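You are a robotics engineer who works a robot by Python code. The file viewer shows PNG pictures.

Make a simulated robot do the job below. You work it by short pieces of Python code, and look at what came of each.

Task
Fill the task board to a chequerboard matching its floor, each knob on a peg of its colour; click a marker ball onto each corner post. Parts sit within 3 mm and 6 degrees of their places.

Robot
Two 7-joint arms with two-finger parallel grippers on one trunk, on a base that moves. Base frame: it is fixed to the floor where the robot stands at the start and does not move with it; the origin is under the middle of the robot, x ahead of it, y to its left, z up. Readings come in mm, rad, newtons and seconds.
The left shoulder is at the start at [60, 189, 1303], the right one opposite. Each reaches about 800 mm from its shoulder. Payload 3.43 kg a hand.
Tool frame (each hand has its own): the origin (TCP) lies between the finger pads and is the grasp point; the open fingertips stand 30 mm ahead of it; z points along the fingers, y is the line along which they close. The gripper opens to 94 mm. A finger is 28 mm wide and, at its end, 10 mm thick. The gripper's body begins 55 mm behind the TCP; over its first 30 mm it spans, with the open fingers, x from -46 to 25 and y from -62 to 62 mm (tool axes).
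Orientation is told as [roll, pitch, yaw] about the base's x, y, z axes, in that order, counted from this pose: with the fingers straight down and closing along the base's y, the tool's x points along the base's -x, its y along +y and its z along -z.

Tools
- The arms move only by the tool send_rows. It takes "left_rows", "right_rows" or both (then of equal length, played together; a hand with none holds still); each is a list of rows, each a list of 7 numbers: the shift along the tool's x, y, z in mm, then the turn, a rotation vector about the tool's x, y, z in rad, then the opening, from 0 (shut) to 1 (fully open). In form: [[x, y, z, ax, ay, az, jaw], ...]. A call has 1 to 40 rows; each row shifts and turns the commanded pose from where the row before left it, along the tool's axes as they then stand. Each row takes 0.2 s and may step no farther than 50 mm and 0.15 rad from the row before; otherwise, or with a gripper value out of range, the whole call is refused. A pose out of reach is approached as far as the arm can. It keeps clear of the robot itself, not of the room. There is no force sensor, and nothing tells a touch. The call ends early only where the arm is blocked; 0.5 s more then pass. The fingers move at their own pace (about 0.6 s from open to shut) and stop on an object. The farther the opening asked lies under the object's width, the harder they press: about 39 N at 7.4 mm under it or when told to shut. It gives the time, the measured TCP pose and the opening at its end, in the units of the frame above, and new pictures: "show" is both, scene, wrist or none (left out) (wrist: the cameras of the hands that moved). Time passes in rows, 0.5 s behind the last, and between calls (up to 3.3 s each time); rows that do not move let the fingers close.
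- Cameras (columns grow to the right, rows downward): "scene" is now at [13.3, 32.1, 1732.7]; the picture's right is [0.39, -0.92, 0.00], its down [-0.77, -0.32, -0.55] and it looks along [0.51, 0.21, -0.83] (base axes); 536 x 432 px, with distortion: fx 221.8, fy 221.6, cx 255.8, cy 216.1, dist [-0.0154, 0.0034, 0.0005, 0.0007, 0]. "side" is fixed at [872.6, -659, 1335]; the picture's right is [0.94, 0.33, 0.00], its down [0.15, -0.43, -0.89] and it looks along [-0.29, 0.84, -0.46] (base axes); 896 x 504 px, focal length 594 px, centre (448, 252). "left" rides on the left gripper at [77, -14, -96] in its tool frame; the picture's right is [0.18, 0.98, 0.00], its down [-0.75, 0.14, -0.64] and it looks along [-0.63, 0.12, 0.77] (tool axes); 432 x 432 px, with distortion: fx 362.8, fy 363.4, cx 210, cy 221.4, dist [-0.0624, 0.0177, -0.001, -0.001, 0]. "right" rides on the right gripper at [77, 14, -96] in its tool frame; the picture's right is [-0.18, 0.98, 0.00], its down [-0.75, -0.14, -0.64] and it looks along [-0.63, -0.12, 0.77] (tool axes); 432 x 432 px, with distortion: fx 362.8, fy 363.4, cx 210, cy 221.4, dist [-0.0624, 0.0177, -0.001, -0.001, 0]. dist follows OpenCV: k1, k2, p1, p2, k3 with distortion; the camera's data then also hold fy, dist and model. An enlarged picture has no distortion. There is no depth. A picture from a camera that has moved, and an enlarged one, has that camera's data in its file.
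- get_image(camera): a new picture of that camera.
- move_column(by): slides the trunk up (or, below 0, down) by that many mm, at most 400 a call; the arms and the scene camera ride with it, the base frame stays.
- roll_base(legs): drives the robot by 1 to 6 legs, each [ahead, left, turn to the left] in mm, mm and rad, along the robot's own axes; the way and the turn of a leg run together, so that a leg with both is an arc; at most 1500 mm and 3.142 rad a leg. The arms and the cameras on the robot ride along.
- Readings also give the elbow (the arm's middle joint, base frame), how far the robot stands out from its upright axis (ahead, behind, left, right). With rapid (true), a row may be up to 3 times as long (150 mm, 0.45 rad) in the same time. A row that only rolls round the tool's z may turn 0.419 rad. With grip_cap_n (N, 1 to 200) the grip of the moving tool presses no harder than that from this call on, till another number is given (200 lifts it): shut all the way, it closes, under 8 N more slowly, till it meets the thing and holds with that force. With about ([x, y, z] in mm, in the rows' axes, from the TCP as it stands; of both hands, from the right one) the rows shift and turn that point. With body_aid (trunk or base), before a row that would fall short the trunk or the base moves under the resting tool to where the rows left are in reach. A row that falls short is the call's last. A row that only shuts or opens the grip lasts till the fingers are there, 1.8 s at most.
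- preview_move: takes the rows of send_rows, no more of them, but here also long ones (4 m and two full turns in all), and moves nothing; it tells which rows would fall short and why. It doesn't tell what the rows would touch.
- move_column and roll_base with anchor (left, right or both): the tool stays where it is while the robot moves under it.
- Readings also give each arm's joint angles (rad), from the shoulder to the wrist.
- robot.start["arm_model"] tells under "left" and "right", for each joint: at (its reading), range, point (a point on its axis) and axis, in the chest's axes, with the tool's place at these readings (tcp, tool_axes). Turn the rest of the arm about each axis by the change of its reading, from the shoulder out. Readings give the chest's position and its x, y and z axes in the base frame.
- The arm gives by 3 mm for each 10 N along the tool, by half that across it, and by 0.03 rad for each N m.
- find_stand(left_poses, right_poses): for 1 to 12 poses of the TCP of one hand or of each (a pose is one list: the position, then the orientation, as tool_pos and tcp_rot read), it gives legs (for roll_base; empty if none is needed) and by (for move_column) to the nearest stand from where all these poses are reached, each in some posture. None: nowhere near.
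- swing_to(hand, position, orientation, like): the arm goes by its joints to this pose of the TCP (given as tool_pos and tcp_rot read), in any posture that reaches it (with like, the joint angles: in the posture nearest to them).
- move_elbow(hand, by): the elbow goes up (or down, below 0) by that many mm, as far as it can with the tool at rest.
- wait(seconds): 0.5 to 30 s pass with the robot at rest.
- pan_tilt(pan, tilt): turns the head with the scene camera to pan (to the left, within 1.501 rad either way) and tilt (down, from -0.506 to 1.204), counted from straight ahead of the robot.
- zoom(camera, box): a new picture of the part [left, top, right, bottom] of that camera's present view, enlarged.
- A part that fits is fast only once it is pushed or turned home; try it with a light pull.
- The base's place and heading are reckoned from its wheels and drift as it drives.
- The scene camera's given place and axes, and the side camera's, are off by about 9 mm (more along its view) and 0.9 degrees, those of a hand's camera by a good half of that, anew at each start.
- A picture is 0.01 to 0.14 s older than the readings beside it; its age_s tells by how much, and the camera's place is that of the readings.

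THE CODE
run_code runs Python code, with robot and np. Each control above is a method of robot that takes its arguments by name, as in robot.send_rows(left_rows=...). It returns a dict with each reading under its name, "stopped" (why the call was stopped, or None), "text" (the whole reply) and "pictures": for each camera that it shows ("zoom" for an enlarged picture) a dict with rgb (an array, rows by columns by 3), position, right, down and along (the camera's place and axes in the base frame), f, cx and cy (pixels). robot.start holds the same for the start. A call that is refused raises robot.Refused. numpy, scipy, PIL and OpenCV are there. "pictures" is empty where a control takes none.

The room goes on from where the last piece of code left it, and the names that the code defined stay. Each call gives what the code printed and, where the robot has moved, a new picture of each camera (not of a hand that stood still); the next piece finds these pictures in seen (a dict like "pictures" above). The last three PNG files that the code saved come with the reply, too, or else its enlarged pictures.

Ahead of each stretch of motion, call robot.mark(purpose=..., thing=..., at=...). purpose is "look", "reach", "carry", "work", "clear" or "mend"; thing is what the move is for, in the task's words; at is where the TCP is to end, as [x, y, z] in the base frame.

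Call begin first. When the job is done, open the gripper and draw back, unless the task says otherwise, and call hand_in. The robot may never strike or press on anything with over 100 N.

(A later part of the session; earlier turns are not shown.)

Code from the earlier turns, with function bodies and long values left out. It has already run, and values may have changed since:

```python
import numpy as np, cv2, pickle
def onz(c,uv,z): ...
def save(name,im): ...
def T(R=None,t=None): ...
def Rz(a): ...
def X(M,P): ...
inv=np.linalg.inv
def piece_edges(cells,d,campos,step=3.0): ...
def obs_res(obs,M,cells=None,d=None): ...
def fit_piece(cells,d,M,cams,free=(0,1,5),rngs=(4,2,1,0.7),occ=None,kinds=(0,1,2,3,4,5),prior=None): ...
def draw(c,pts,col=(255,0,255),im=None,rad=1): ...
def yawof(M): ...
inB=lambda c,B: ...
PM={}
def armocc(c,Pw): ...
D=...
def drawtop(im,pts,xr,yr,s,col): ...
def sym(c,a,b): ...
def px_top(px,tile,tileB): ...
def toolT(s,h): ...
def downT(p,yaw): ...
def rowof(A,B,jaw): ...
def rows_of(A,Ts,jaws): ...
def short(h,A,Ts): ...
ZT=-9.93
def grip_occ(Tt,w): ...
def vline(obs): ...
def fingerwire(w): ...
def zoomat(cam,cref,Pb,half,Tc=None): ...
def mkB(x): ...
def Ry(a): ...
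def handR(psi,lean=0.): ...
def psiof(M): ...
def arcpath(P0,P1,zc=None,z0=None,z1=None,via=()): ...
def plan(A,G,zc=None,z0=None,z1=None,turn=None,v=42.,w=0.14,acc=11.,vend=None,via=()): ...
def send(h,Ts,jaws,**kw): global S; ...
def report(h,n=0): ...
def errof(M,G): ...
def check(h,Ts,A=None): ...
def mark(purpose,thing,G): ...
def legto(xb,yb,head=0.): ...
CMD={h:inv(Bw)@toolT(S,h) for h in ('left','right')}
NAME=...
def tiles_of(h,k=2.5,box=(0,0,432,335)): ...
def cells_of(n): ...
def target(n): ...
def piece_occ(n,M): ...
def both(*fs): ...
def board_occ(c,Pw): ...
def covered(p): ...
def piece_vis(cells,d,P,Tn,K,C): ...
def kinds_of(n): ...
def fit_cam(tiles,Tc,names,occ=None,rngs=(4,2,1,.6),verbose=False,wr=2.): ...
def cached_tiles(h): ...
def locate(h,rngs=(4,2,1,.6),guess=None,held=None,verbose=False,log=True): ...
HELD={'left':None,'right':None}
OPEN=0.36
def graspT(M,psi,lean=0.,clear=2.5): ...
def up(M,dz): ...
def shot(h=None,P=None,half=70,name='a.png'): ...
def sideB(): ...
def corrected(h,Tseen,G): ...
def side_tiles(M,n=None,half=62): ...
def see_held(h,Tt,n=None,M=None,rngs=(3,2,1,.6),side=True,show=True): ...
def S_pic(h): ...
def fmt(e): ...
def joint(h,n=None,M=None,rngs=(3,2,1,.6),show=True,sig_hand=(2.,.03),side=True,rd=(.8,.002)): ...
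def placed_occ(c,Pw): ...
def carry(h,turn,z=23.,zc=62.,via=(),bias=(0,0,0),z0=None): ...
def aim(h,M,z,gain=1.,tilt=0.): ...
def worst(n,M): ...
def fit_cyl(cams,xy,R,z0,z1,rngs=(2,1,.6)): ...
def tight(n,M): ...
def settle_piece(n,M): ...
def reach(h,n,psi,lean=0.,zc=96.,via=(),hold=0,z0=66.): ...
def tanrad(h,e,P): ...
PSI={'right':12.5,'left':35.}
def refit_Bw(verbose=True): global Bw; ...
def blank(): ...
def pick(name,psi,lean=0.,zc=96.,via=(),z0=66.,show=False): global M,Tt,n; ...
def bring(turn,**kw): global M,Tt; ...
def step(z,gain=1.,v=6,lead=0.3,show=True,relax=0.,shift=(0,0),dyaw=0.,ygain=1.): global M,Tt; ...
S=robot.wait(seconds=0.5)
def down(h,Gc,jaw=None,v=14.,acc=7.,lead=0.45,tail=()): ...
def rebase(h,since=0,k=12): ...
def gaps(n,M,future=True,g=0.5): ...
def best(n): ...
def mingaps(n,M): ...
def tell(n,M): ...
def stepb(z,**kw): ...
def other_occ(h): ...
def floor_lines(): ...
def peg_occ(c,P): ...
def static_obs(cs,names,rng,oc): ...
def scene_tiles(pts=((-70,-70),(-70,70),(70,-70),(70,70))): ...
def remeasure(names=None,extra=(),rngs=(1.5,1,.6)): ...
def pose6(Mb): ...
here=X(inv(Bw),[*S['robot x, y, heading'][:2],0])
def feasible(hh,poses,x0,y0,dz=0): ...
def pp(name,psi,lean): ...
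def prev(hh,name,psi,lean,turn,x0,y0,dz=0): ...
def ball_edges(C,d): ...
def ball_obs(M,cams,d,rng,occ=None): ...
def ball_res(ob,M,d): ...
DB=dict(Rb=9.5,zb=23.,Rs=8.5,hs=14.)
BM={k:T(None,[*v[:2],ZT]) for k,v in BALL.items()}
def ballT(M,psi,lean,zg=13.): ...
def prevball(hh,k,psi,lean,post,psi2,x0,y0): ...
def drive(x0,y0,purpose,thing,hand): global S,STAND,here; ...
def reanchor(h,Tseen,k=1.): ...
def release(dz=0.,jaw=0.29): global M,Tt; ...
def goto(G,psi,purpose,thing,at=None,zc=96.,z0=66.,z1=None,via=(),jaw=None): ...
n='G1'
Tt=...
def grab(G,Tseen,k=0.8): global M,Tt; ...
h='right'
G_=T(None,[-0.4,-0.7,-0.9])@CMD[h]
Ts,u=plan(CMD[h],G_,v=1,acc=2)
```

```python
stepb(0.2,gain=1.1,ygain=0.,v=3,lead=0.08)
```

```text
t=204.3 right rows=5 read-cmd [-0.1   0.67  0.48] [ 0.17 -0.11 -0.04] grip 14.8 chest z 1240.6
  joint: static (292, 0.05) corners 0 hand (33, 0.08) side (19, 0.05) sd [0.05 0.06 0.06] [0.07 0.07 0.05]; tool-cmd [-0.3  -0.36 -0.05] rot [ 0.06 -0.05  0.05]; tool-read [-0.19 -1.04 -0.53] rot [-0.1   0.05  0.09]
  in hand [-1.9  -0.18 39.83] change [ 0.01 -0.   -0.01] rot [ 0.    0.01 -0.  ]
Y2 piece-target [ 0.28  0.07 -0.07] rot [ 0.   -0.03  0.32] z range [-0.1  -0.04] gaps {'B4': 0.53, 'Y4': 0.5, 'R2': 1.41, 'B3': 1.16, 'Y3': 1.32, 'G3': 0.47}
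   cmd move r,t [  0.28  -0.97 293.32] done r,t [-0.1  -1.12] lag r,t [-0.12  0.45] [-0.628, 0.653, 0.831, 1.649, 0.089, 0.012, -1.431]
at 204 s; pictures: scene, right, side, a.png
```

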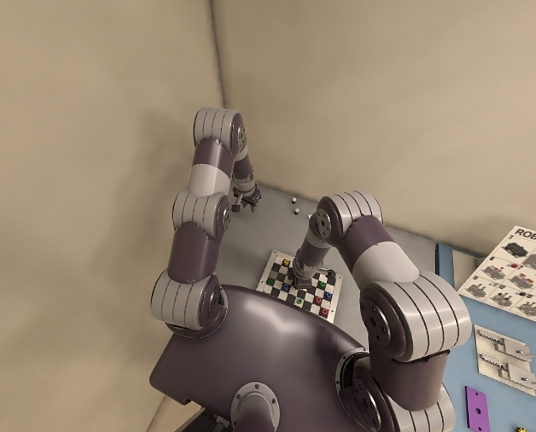

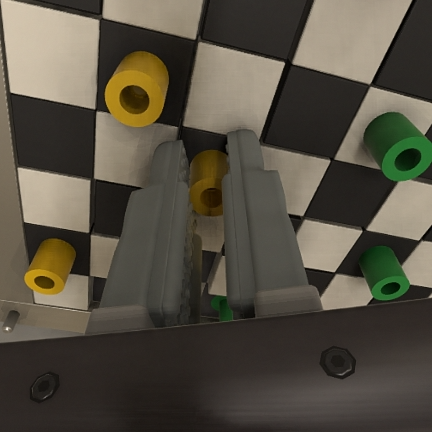

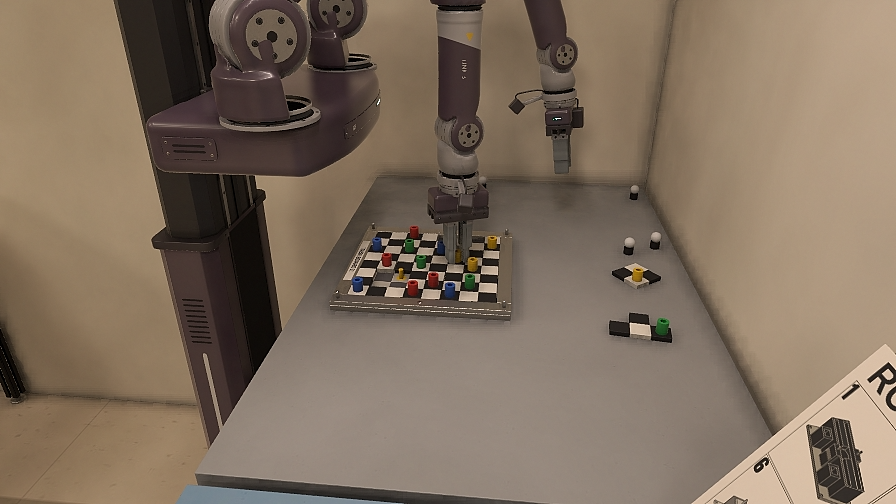

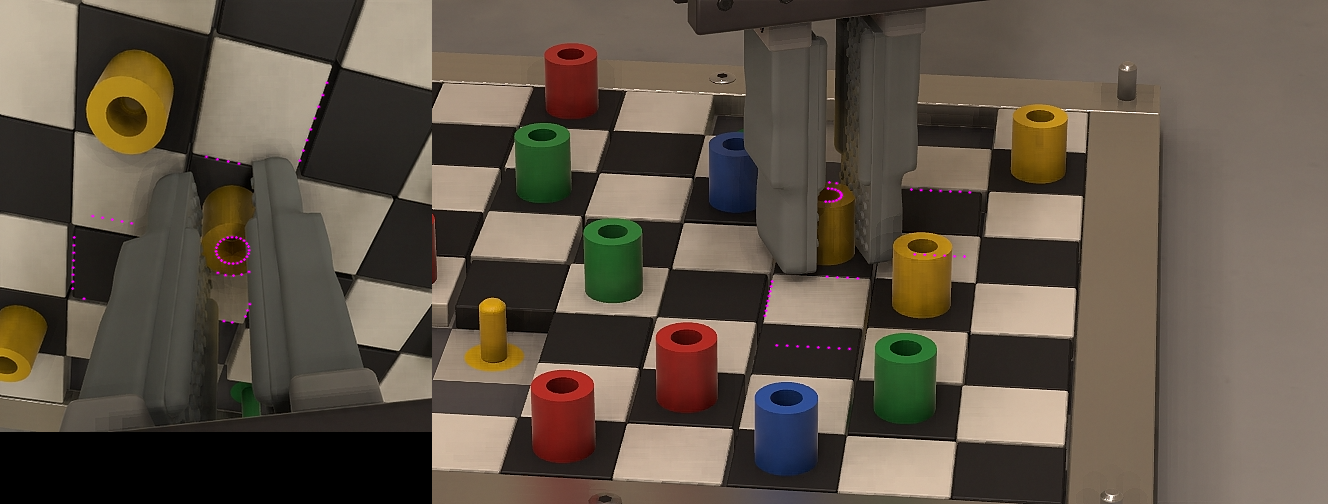

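```python
release()
if pick('G2',-10,lean=9):
    remeasure(['Y2','Y3','B3','Y4'])
    reanchor(h,Tt,0.5)
    bring(187.4,z=26); print('best',best(n))
```

```text
t=204.9 right rows=1 read-cmd [-0.76 -0.4  -1.62] [-0.07 -0.15 -0.15] grip 26.7 chest z 1241.4
  joint: static (276, 0.05) corners 0 hand (60, 0.03) side (45, 0.03) sd [0.06 0.11 0.08] [0.04 0.05 0.97]; tool-cmd [-0.65 -0.02 -0.89] rot [-0.05 -0.03  0.06]; tool-read [0.11 0.39 0.73] rot [0.01 0.12 0.21]
  in hand [-1.69 -0.2  38.9 ] change [0.18 0.1  0.93] rot [ 0.11  0.01 -0.48]
Y2 piece-target [0.09 0.44 0.02] rot [-0.    0.   -0.15] z range [0.02 0.03] gaps {'B4': 0.83, 'Y4': 0.39, 'R2': 1.63, 'B3': 1.79, 'Y3': 1.04, 'G3': 0.84}
t=210.3 right rows=24 read-cmd [ 1.81 -0.98  0.94] [ 0.03  0.17 -0.15] grip 15.8 chest z 1240.1
  joint: static (0, None) corners 0 hand (108, 0.03) side (72, 0.03) sd [0.67 0.11 0.45] [0.15 0.15 0.14]; tool-cmd [ 1.76 -0.53  1.07] rot [ 0.03  0.17 -0.17]; tool-read [-0.05  0.45  0.12] rot [ 0.01  0.   -0.02]
  in hand [ 2.95  0.   42.59] change [ 1.72 -0.81  0.09] rot [-0.06  0.48 -1.07]
piece moved [ 1.67 -0.36  0.22] rot [-0.05  0.49 -1.09]
Y2 [0.05 0.43 0.67] was [ 0.09  0.44 -0.15] 67 0.03
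Y3 [-0.3   0.62  0.09] was [-0.29  0.59  0.  ] 89 0.05
B3 [-0.66 -0.36 -0.  ] was [-0.66 -0.32  0.04] 65 0.04
Y4 [-0.35  0.32  0.24] was [-0.36  0.29  0.19] 78 0.05
t=216.8 right rows=30 read-cmd [-1.61  1.28 -0.53] [-0.1  -0.18 -0.17] grip 15.8 chest z 1240.2
  joint: static (220, 0.06) corners 0 hand (106, 0.04) side (74, 0.06) sd [0.12 0.08 0.11] [0.15 0.16 0.15]; tool-cmd [-0.87  0.49 -0.09] rot [ 0.01 -0.14 -0.04]; tool-read [ 0.74 -0.8   0.43] rot [0.1  0.04 0.13]
  in hand [ 2.99 -0.07 42.41] change [-0.07  0.07  0.18] rot [-0.08  0.22 -0.11]
G2 piece-target [-0.84  0.56 26.08] rot [-0.07  0.08 -0.14] z range [25.96 26.12] gaps {'Y2': 1.62, 'Y3': 0.95, 'B3': 1.14, 'frame': 0.13}
lag r,t [  0.99   0.16 339.78] [-0.826, 0.585, 0.906, 1.36, 0.311, 0.41, -2.573]
best (array([-0.23793746,  0.01940846, -0.1165189 ]), {'Y2': 1.04, 'Y3': 0.82, 'B3': 0.55, 'frame': 0.73})
at 217 s; pictures: scene, right, side, a.png
```

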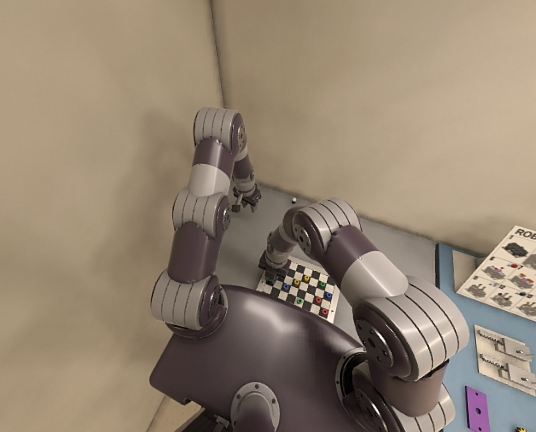

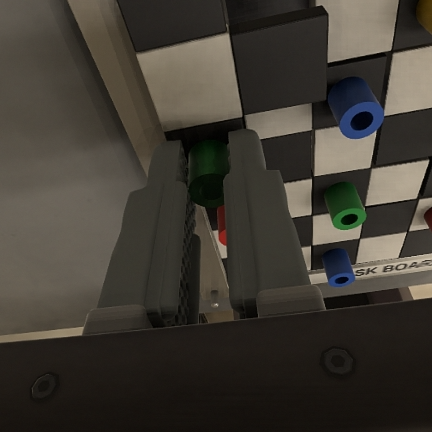

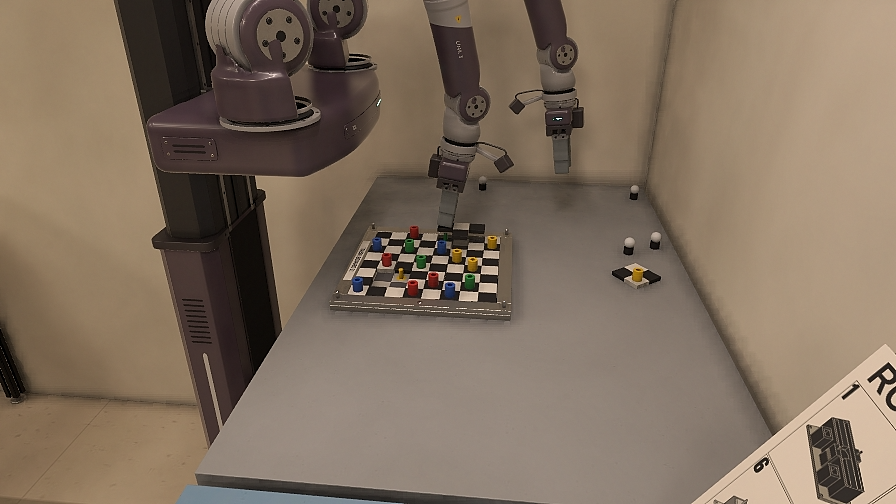

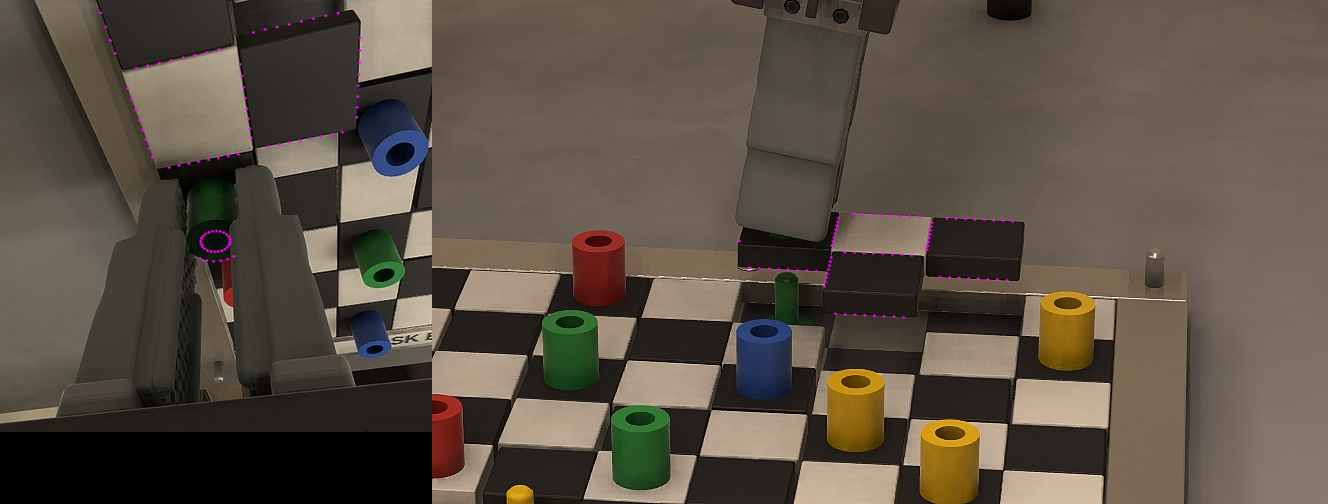

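```python
stepb(11,gain=1.,relax=0.3,ygain=0.,v=4,lead=0.15)
```

```text
t=218.0 right rows=5 read-cmd [1.1  0.67 1.05] [-0.1  -0.18 -0.17] grip 15.8 chest z 1240.2
  joint: static (184, 0.07) corners 0 hand (104, 0.04) side (73, 0.11) sd [0.09 0.07 0.09] [0.12 0.14 0.11]; tool-cmd [-0.31 -0.15  0.45] rot [ 0.02 -0.12 -0.04]; tool-read [-1.41 -0.82 -0.6 ] rot [0.12 0.06 0.13]
  in hand [ 3.04 -0.05 42.39] change [0.02 0.05 0.01] rot [ 0.05 -0.02  0.03]
G2 piece-target [ 0.07 -0.41 11.55] rot [-0.01  0.08 -0.11] z range [11.48 11.58] gaps {'Y2': 0.74, 'Y3': 0.51, 'B3': 0.24, 'frame': 1.05}
   cmd move r,t [ -0.51   0.1  338.16] done r,t [-1.32  0.2 ] lag r,t [0.15 0.31] [-0.826, 0.625, 0.918, 1.33, 0.328, 0.389, -2.59]
at 218 s; pictures: scene, right, side, a.png
```

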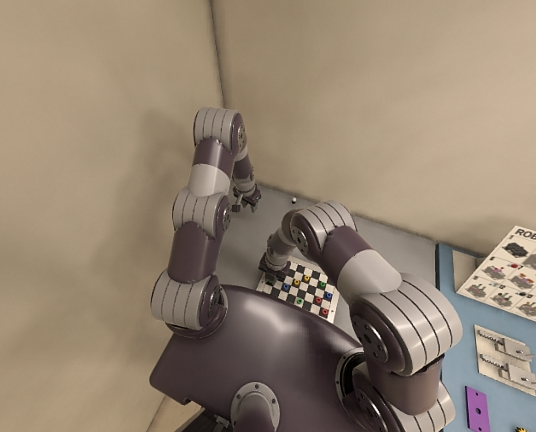

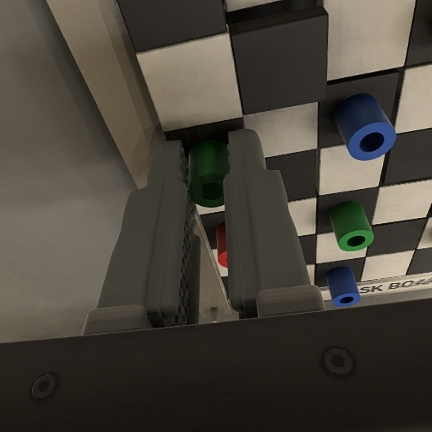

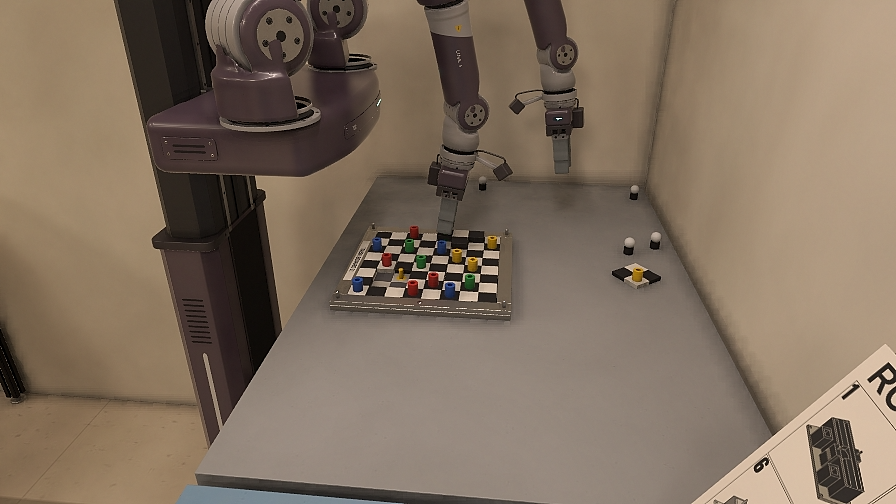

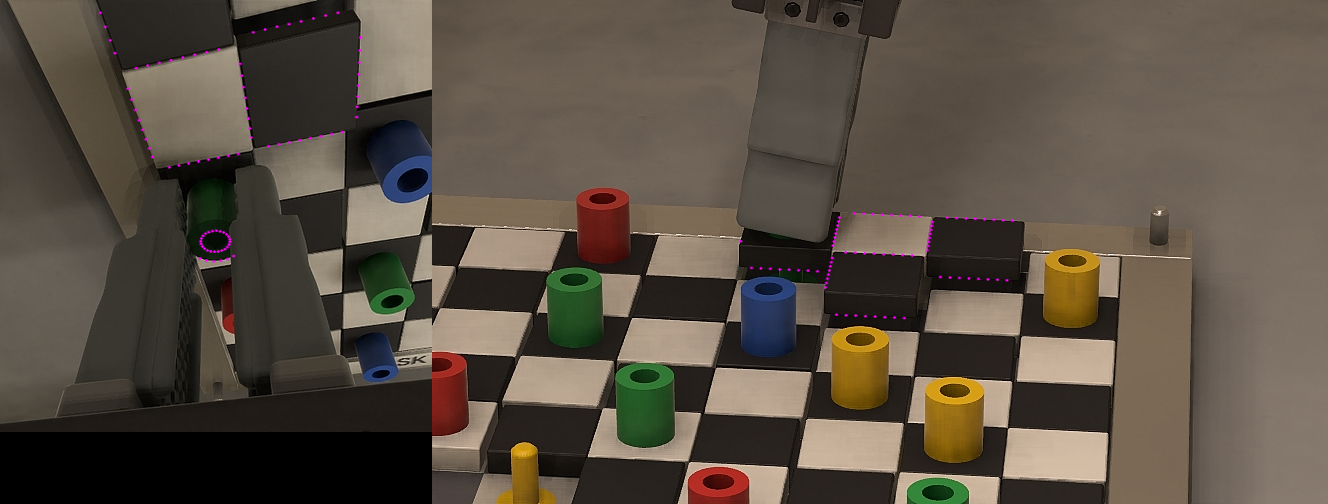

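```python
stepb(0.2,gain=0.9,ygain=0.,v=3,lead=0.08)
```

```text
t=219.2 right rows=5 read-cmd [-0.75 -0.05  0.81] [ 0.02 -0.19 -0.17] grip 15.8 chest z 1240.3
  joint: static (173, 0.04) corners 0 hand (54, 0.06) side (24, 0.06) sd [0.06 0.08 0.09] [0.06 0.1  0.07]; tool-cmd [-0.64 -0.12  0.23] rot [ 0.03 -0.14 -0.13]; tool-read [ 0.11 -0.07 -0.58] rot [0.02 0.04 0.04]
  in hand [ 3.04 -0.05 42.39] change [-0.    0.01 -0.  ] rot [ 0. -0.  0.]
G2 piece-target [-0.53  0.02 -0.03] rot [ 0.    0.06 -0.2 ] z range [-0.07 -0.01] gaps {'Y2': 1.27, 'Y3': 1.01, 'B3': 0.82, 'frame': 0.42}
   cmd move r,t [  0.46  -0.13 339.39] done r,t [0.74 0.04] lag r,t [0.43 0.49] [-0.826, 0.665, 0.92, 1.299, 0.335, 0.379, -2.599]
at 219 s; pictures: scene, right, side, a.png
```

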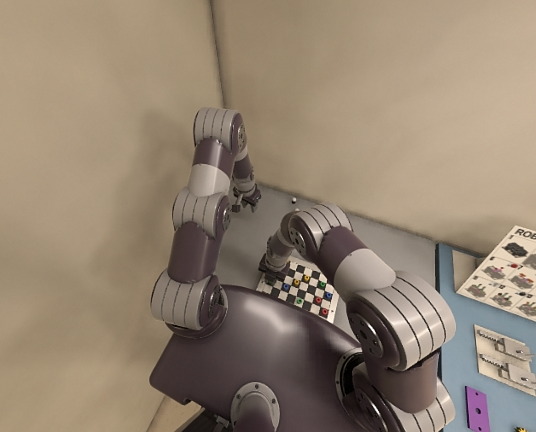

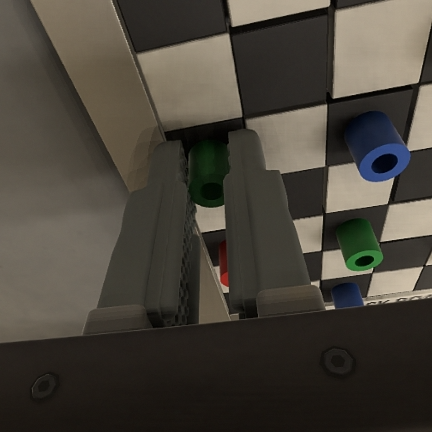

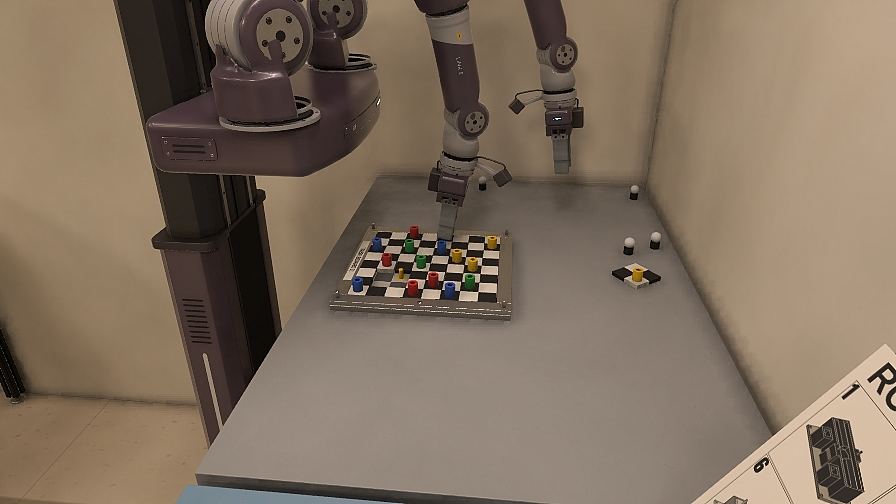

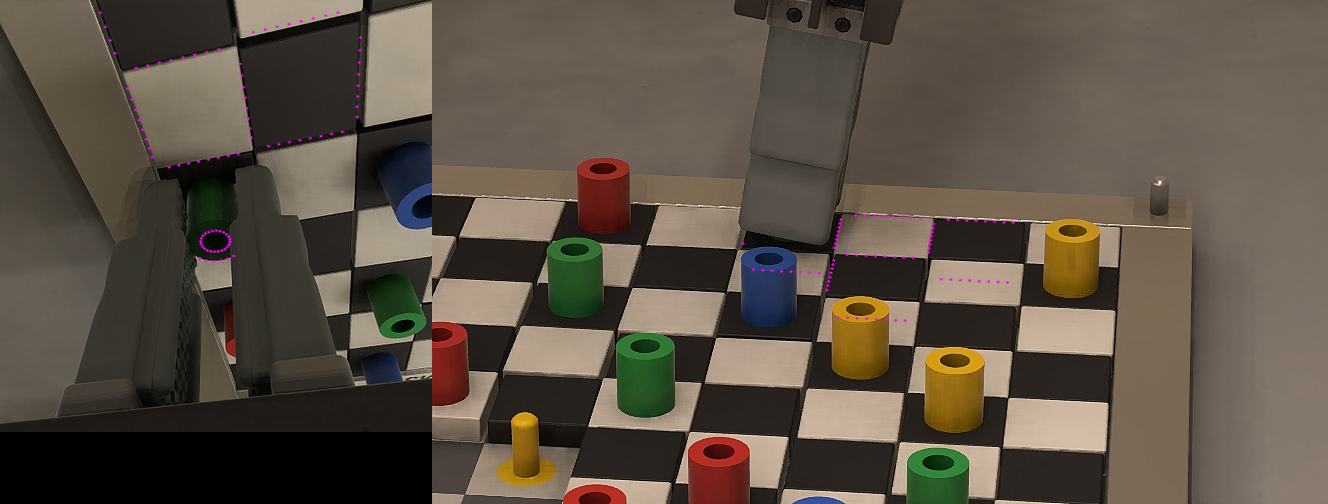

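```python
release()
if pick('Y1',0,lean=13):
    remeasure(['G2','G3','R1','R4','B2'])
    reanchor(h,Tt,0.5)
    bring(143,z=26); print('best',best(n))
```

```text
t=219.8 right rows=1 read-cmd [-0.47 -0.63 -0.79] [-0.1  -0.18 -0.17] grip 27.6 chest z 1240.1
  joint: static (179, 0.03) corners 0 hand (78, 0.04) side (24, 0.06) sd [0.1  0.08 0.07] [0.05 0.05 0.21]; tool-cmd [ 0.17 -0.57 -1.82] rot [-0.07 -0.16 -0.13]; tool-read [ 0.64  0.06 -1.03] rot [0.03 0.02 0.04]
  in hand [ 3.24 -0.77 40.28] change [-0.7   0.55  2.06] rot [ 0.11 -0.05  0.14]
G2 piece-target [-0.41  0.04 -0.01] rot [ 0.   -0.   -0.06] z range [-0.01 -0.  ] gaps {'Y2': 1.26, 'Y3': 1.06, 'B3': 0.73, 'frame': 0.57}
t=226.6 right rows=31 read-cmd [-2.1   0.15 -0.22] [-0.05 -0.17  0.16] grip 15.8 chest z 1240.0
  joint: static (0, None) corners 0 hand (80, 0.04) side (52, 0.03) sd [0.45 0.56 0.39] [0.12 0.17 0.2 ]; tool-cmd [-1.69  0.4  -0.63] rot [-0.05 -0.17  0.14]; tool-read [ 0.42  0.25 -0.41] rot [ 0.   -0.   -0.02]
  in hand [ 4.58  0.03 41.83] change [-2.03 -0.11  0.23] rot [-0.03  0.13 -0.16]
piece moved [-1.61  0.14 -0.18] rot [-0.03  0.13 -0.18]
G2 [-0.56  0.05 -0.27] was [-0.41  0.04 -0.06] 72 0.05
G3 [0.24 0.58 0.08] was [0.24 0.58 0.08] 65 0.03
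R1 [-0.2  -0.02  0.16] was [-0.2  -0.02  0.15] 88 0.03
R4 [-0.34 -0.44 -0.04] was [-0.33 -0.43 -0.  ] 64 0.02
B2 [-0.16 -0.49  0.22] was [-0.15 -0.47  0.23] 72 0.03
t=231.8 right rows=24 read-cmd [ 0.07 -1.02 -0.59] [-0.12  0.27 -0.25] grip 0.0 chest z 1240.9
  joint: static (316, 0.04) corners 0 hand (39, 0.09) side (22, 0.38) sd [0.53 0.29 0.44] [0.34 0.37 0.42]; tool-cmd [ 0.   -1.75 -0.8 ] rot [-0.11  0.29 -0.11]; tool-read [-0.07 -0.73 -0.2 ] rot [0.   0.02 0.14]
  in hand [ 6.82  2.53 39.05] change [3.7  0.74 2.17] rot [ 0.45  0.37 -0.81]
Y1 piece-target [ 3.49 -1.08 27.4 ] rot [ 0.34  0.66 -0.92] z range [26.61 27.66] gaps {'B2': -2.55, 'R1': -2.86, 'R4': 4.13, 'G3': 3.96}
lag r,t [ -1.39   1.07 185.67] [-0.424, -0.049, 1.613, 1.517, 0.904, 0.264, -2.969]
best (array([ 0.0082018 , -0.12023763, -0.26011105]), {'B2': 0.74, 'R1': 0.77, 'R4': 1.16, 'G3': 0.64})
at 232 s; pictures: scene, right, side, a.png
```

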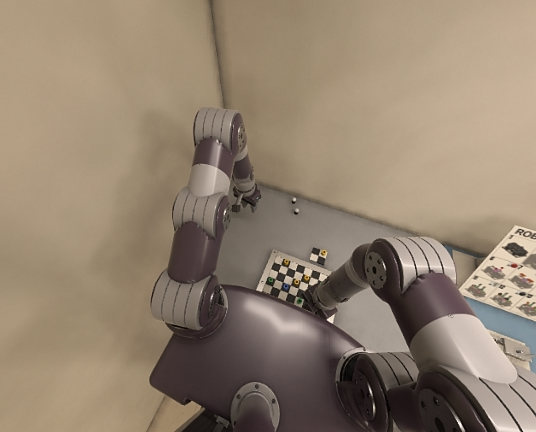

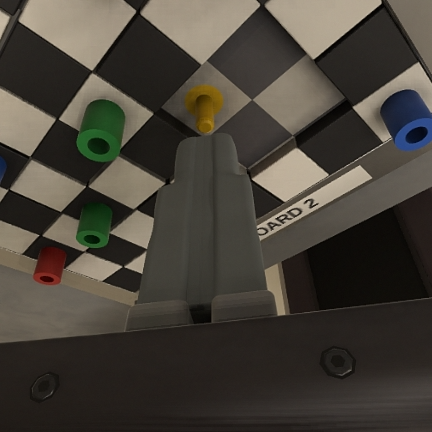

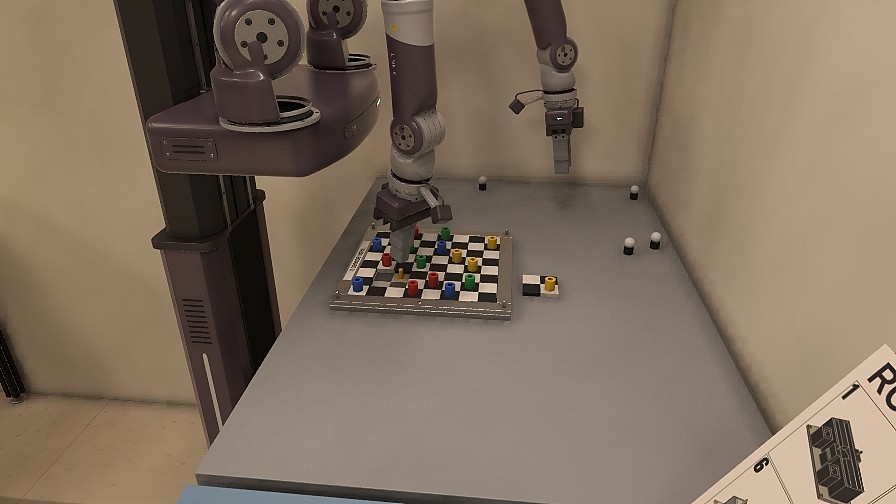

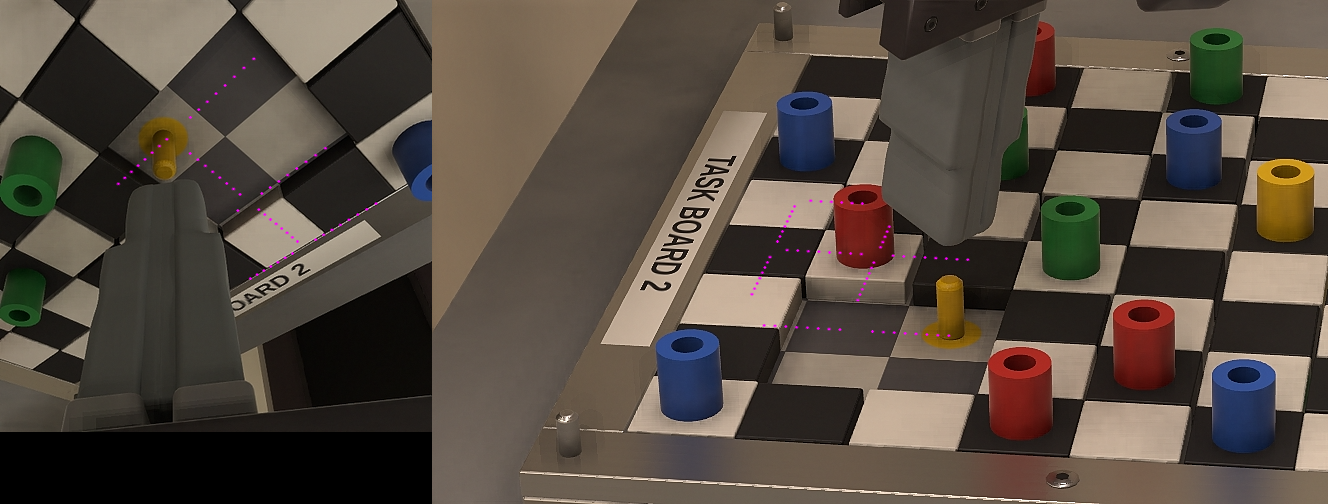

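```python
HELD['right']=None
sb=sideB(); p=onz(sb,(550.5,279.5),ZT+D['H']); print('knob',np.round(p,1))
c=zoomat('side',sb,np.r_[p[:2],0]+[0,-15,0],45)
bestf=None
for a in range(0,360,15):
    M1,i1=fit_piece(cells_of('Y1'),D,T(Rz(np.radians(a)),[p[0],p[1],ZT]),[c],rngs=(6,4,2,1,.6))
    sc_=i1['n']*i1['inl']
    if bestf is None or sc_>bestf[0]: bestf=(sc_,M1,i1)
st=scene_tiles(((-70,70),(70,70),(40,200),(-120,390)))
M1,i1=fit_piece(cells_of('Y1'),D,bestf[1],[c]+st,free=range(6),rngs=(2,1,.6)); print(np.round(M1[:3,3],2),round(yawof(M1),2),np.round(M1[2,:3],4),i1['n'],i1['med'],i1['inl'])
PM['Y1']=T(Rz(np.radians(yawof(M1))),[*M1[:2,3],ZT])
P,Tn,K=piece_edges(cells_of('Y1'),D,X(inv(M1),c['position'])); save('a.png',draw(c,X(M1,P[K!=2]),rad=.8))
remeasure(['Y4','G4','B4','Y3','Y2'])
for k in BM:
    cz=zoomat('side',sb,BM[k][:3,3]+[0,0,15],10); r_=ball_res(ball_obs(BM[k],[cz],DB,2),BM[k],DB); print(k,len(r_),round(float(np.median(np.abs(r_))),2))
```

```text
knob [ 53.1 206.8  16.7]
scene {'n': 1106, 'nc': 0, 'med': 0.127}
[ 51.45 206.86  -9.9 ] 89.22 [ 0.0028 -0.0007  1.    ] 441 0.10595705083816238 0.9569160997732427
Y4 [-0.35  0.32  0.23] was [-0.35  0.32  0.24] 78 0.05
G4 [-0.28 -0.24 -0.14] was [-0.3  -0.25 -0.18] 64 0.02
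B4 [-0.06  0.11 -0.03] was [-0.08  0.1  -0.16] 71 0.03
Y3 [-0.24  0.65  0.28] was [-0.3   0.62  0.09] 65 0.04
Y2 [0.05 0.44 0.67] was [0.05 0.43 0.67] 65 0.03
M1 54 0.22
M2 54 0.21
M3 56 0.19
M4 56 0.17
at 232 s; pictures: a.png
```

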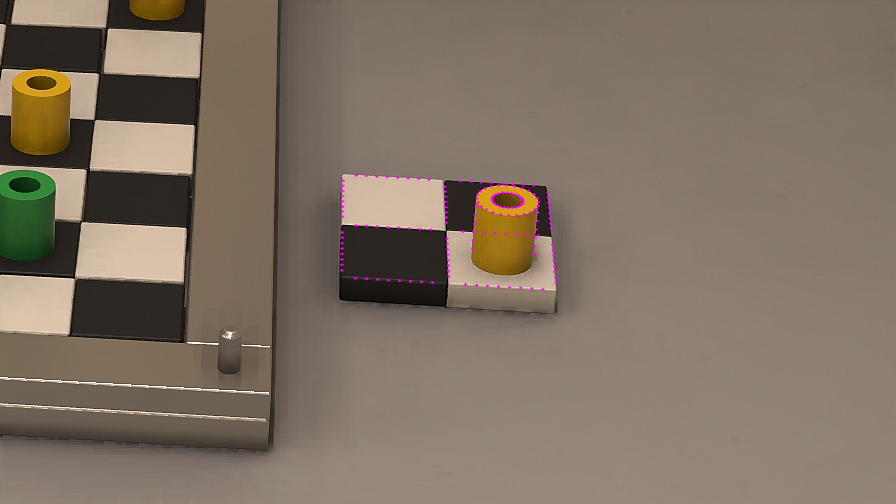

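```python
here_=here.copy()
for psi,lean in((-30,0),(0,0),(45,0),(45,5)): prev('right','Y1',psi,lean,90.8,here[0],here[1])
print(S['right_joint angles'])
```

```text
Y1 -30 0 14 right hand would fall short: row 6, 7, 8, 9, 10, 11, 13 (row 6: the arm can't take that pose from this posture; short by 32.0 mm and 0.401 rad; another posture of the arm reaches the last pose; with body_aid the robot looks for a 
Y1 0 0 13 right hand would fall short: row 5 (row 5: the arm can't take that pose from this posture; short by 26.0 mm and 0.262 rad; another posture of the arm reaches the last pose; with body_aid the robot looks for a place from which the 
Y1 45 0 11 every row is in reach
Y1 45 5 11 every row is in reach
[-0.424, -0.049, 1.613, 1.517, 0.904, 0.264, -2.969]
at 232 s; pictures: scene, side
```

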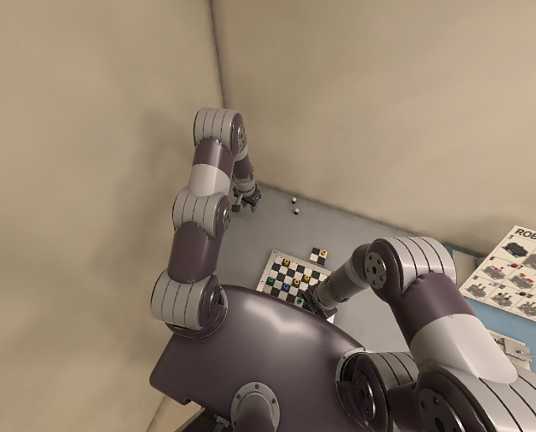

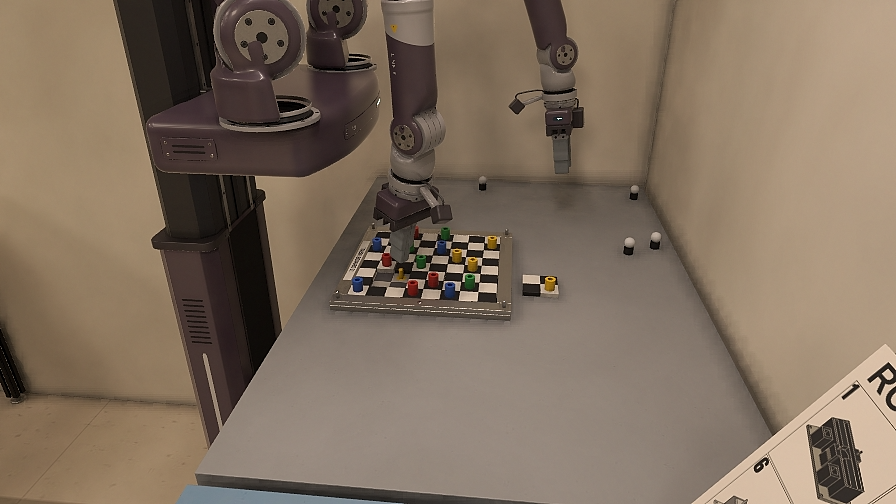

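```python
h='right'; n='Y1'
reanchor(h,Tt,0.5)
G=graspT(PM[n],45,0,clear=2.0)
Ts,u=plan(CMD[h],G,zc=96,z0=72,z1=G[2,3]+30,turn=45-PSI[h],vend=5.)
if check(h,Ts):
    mark('mend',NAME[n]+' (slipped out; pick it up again)',G); send(h,Ts+[Ts[-1]],[OPEN]*len(Ts)+[0]); PSI[h]=45
    Tt,M=joint(h,n,PM[n],sig_hand=(3,.05),rngs=(5,3,2,1,.6)); print('piece moved',fmt(errof(M,PM[n])),S['right_joint angles'])
```

```text
t=236.5 right rows=21 read-cmd [-0.04  2.26  1.06] [-0.12 -0.12 -0.29] grip 16.2 chest z 1239.3
  joint: static (0, None) corners 0 hand (62, 0.02) side (40, 0.03) sd [0.13 0.83 0.5 ] [0.19 0.27 0.26]; tool-cmd [0.23 1.07 0.51] rot [-0.13 -0.11 -0.28]; tool-read [ 0.27 -1.19 -0.55] rot [-0.01  0.01  0.  ]
  in hand [ 0.72 -0.12 39.59] change [0.64 1.75 0.84] rot [ 0.21 -0.06  0.  ]
piece moved [0.9  0.55 0.29] rot [ 0.2  -0.05  0.01] [-0.265, 1.253, -0.084, 1.717, -0.01, 0.257, -0.499]
at 237 s; pictures: scene, right, side, a.png
```

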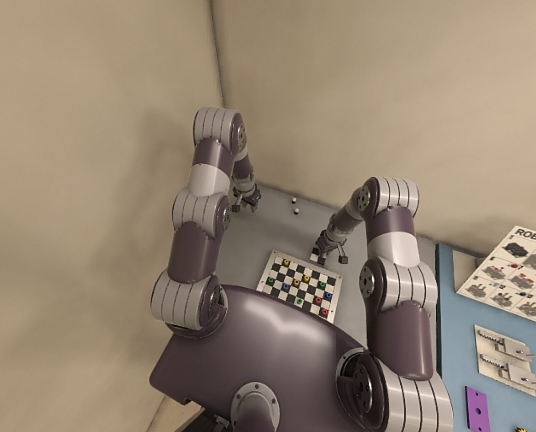

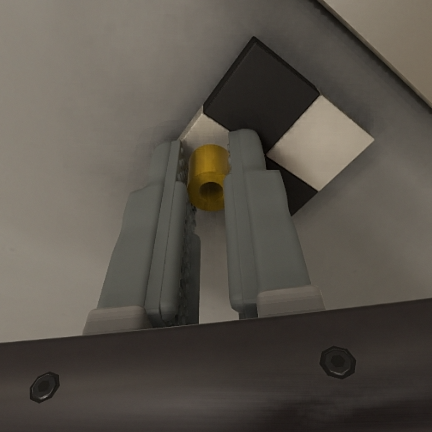

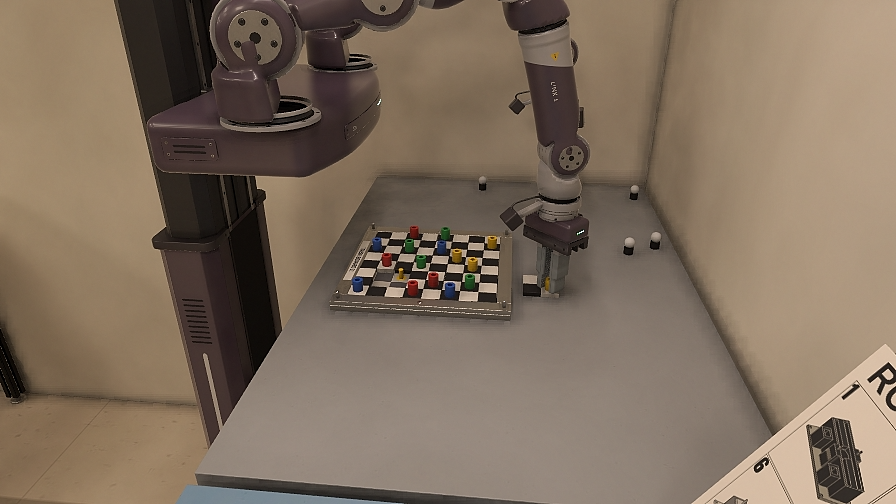

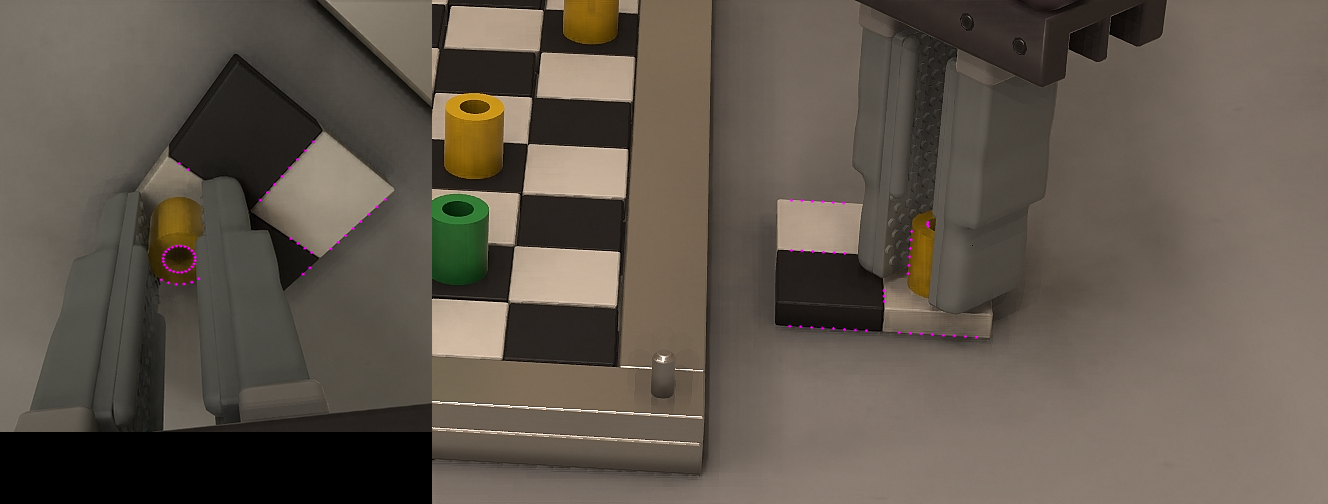

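```python
reanchor(h,Tt,0.5)
H_=HELD[h][1]; G=up(target(n),26)@inv(H_); dz=G[2,3]-26
Ts,u=plan(CMD[h],G,zc=55+dz,z0=16+dz,z1=36+dz,turn=90.8,v=30,w=0.11,acc=7,vend=6.)
if check(h,Ts):
    mark('carry',NAME[n],up(G,-26)); send(h,Ts,0.); PSI[h]+=90.8
    if S[h+'_grip_width']>12:
        Tt,M=joint(h); tell(n,M); print(S['right_joint angles'],best(n))
```

```text
t=241.0 right rows=21 read-cmd [-1.26  1.05 -1.09] [ 0.02 -0.16 -0.02] grip 16.2 chest z 1239.2
  joint: static (267, 0.06) corners 0 hand (59, 0.1) side (68, 0.08) sd [0.14 0.11 0.16] [0.2  0.19 0.19]; tool-cmd [-0.63 -0.62 -0.79] rot [ 0.09 -0.05  0.02]; tool-read [ 0.63 -1.67  0.3 ] rot [0.07 0.11 0.03]
  in hand [ 0.38  0.24 39.69] change [ 0.02 -0.49 -0.1 ] rot [-0.34 -0.07  0.02]
Y1 piece-target [-0.57 -1.04 25.11] rot [-0.24 -0.12  0.03] z range [25.02 25.4 ] gaps {'B2': 0.53, 'R1': 1.42, 'R4': 0.77, 'G3': 0.13}
[-0.686, 0.82, 0.473, 2.318, 0.012, -0.469, -1.684] (array([ 0.0082018 , -0.12023763, -0.26011105]), {'B2': 0.74, 'R1': 0.77, 'R4': 1.16, 'G3': 0.64})
at 241 s; pictures: scene, right, side, a.png
```

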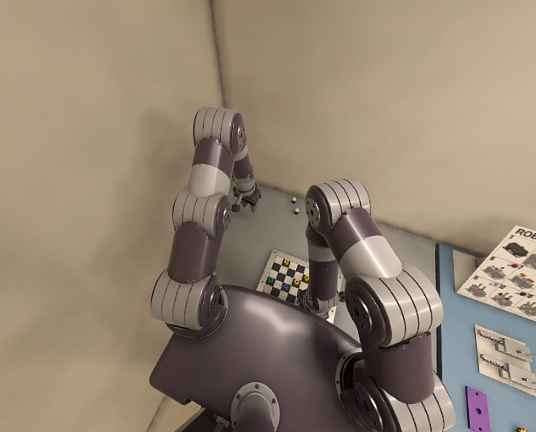

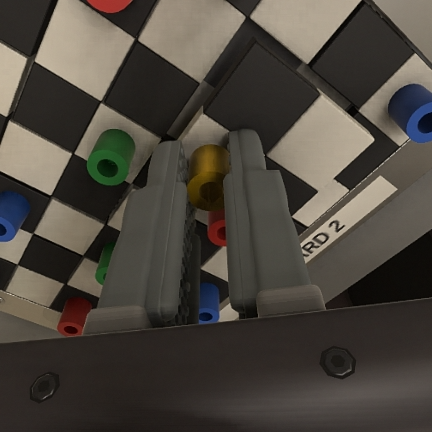

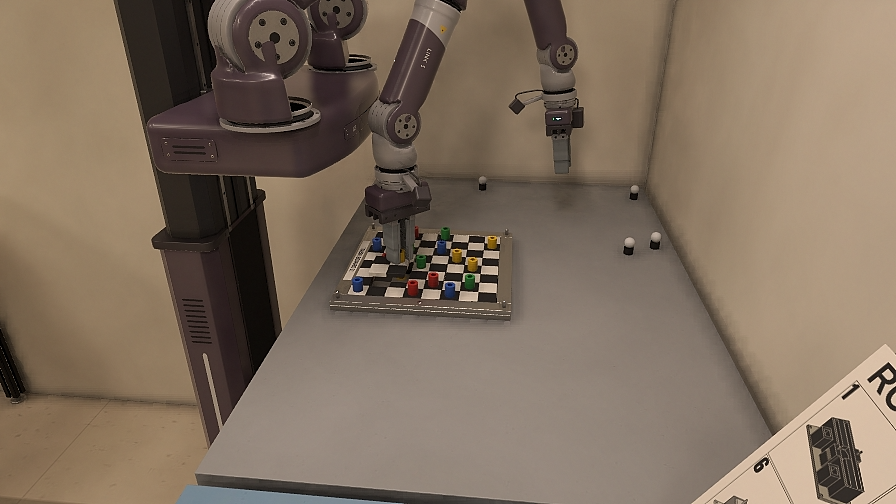

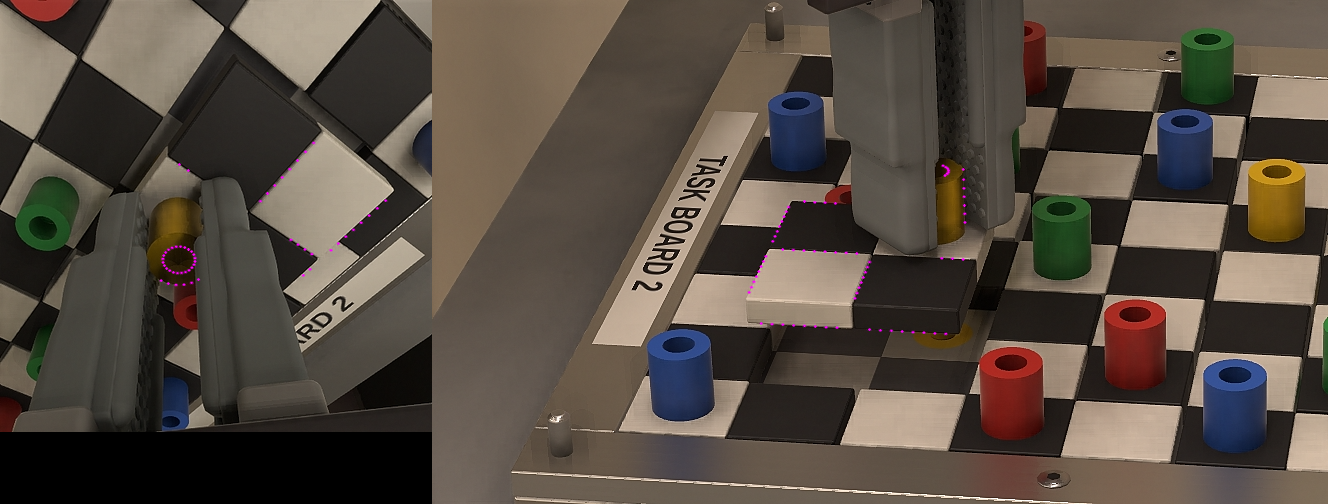

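```python
Ts,u=plan(CMD[h],aim(h,M,0.),v=5)
if check(h,Ts): stepb(11,gain=0.8,ygain=0.8,v=4,lead=0.15)
```

```text
t=242.3 right rows=5 read-cmd [0.09 0.61 1.32] [0.02 0.   0.22] grip 16.2 chest z 1239.2
  joint: static (196, 0.07) corners 0 hand (62, 0.13) side (67, 0.09) sd [0.1  0.07 0.11] [0.13 0.13 0.12]; tool-cmd [ 0.39 -0.53 -0.04] rot [0.09 0.13 0.27]; tool-read [ 0.29 -1.14 -1.36] rot [0.07 0.13 0.05]
  in hand [ 0.46  0.1  39.84] change [-0.04  0.15 -0.15] rot [ 0.13 -0.11  0.02]
Y1 piece-target [ 0.74 -0.07 11.6 ] rot [-0.11 -0.05  0.07] z range [11.56 11.73] gaps {'B2': -0.08, 'R1': 0.12, 'R4': 2.08, 'G3': 1.45}
   cmd move r,t [  0.29  -0.83 185.04] done r,t [-0.06 -1.63] lag r,t [-0.65  0.03] [-0.675, 0.866, 0.49, 2.279, 0.01, -0.496, -1.691]
at 242 s; pictures: scene, right, side, a.png
```

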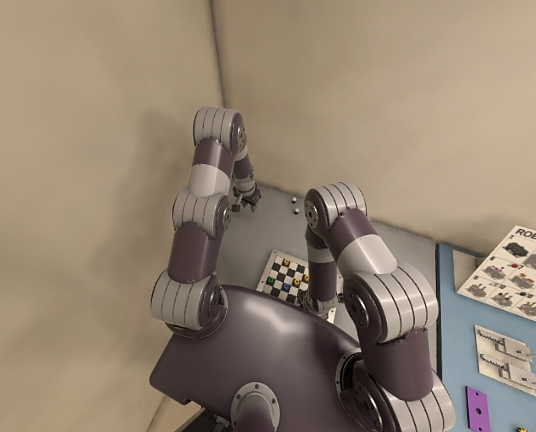

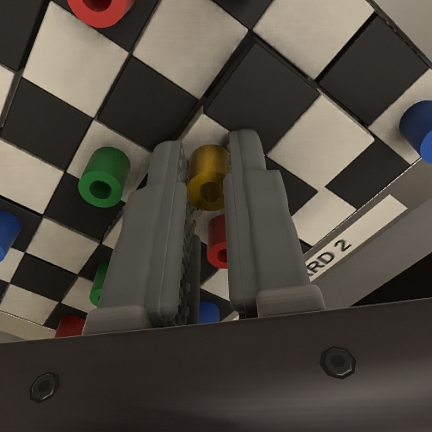

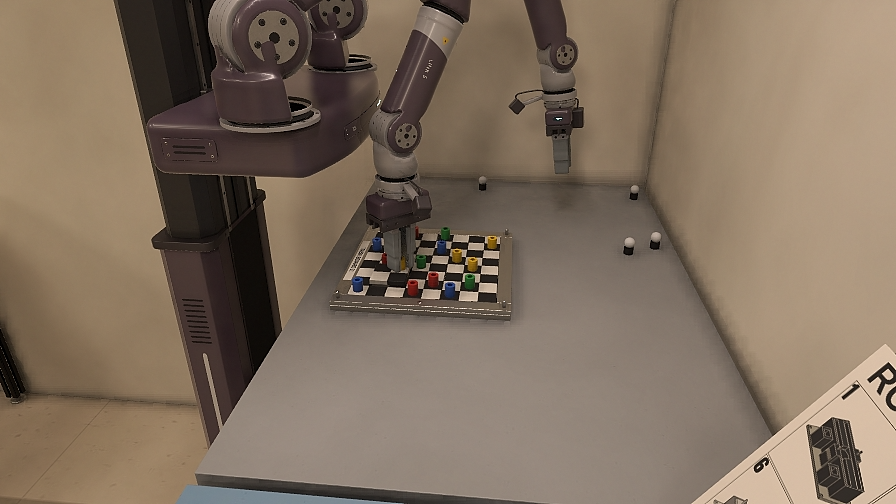

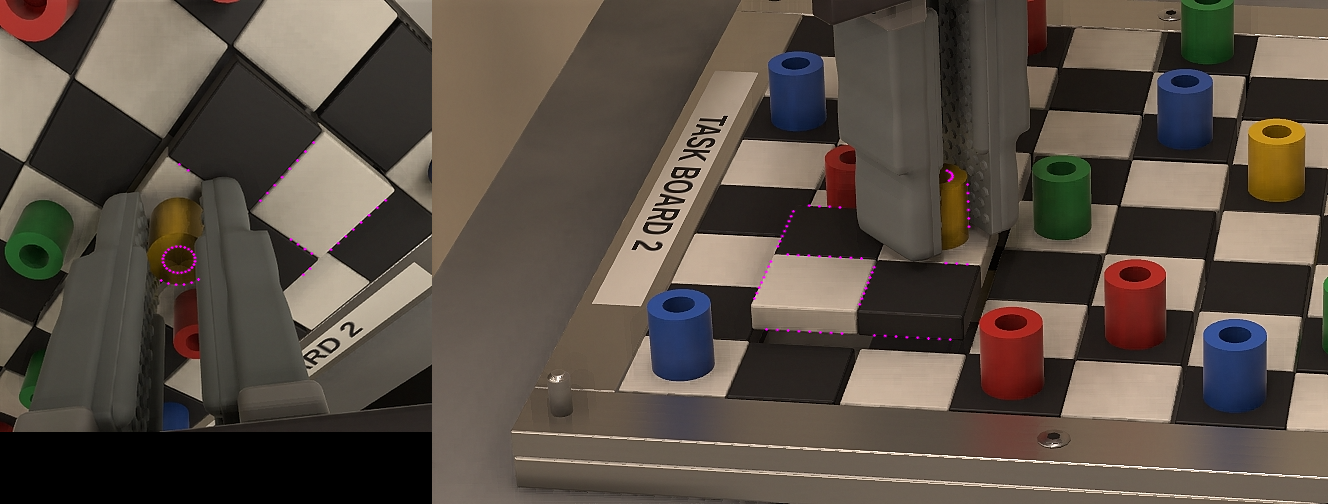

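```python
stepb(0.2,gain=1.0,ygain=0.7,v=3,lead=0.08)
```

```text
t=243.5 right rows=5 read-cmd [-0.26  0.4   0.82] [ 0.02 -0.16  0.45] grip 16.2 chest z 1239.2
  joint: static (188, 0.07) corners 0 hand (50, 0.07) side (32, 0.12) sd [0.07 0.05 0.09] [0.09 0.06 0.05]; tool-cmd [ 0.15 -0.81  1.24] rot [0.05 0.02 0.46]; tool-read [ 0.41 -1.2   0.41] rot [0.03 0.18 0.01]
  in hand [ 0.45  0.11 39.84] change [ 0.   -0.02 -0.  ] rot [ 0.   -0.   -0.01]
Y1 piece-target [-0.16 -0.44  1.47] rot [-0.15 -0.16  0.02] z range [1.39 1.72] gaps {'B2': 0.83, 'R1': 1.01, 'R4': 1.18, 'G3': 0.54}
   cmd move r,t [  0.42   0.6  185.51] done r,t [0.28 0.93] lag r,t [-0.72  0.4 ] [-0.682, 0.901, 0.499, 2.246, 0.014, -0.503, -1.686]
at 244 s; pictures: scene, right, side, a.png
```

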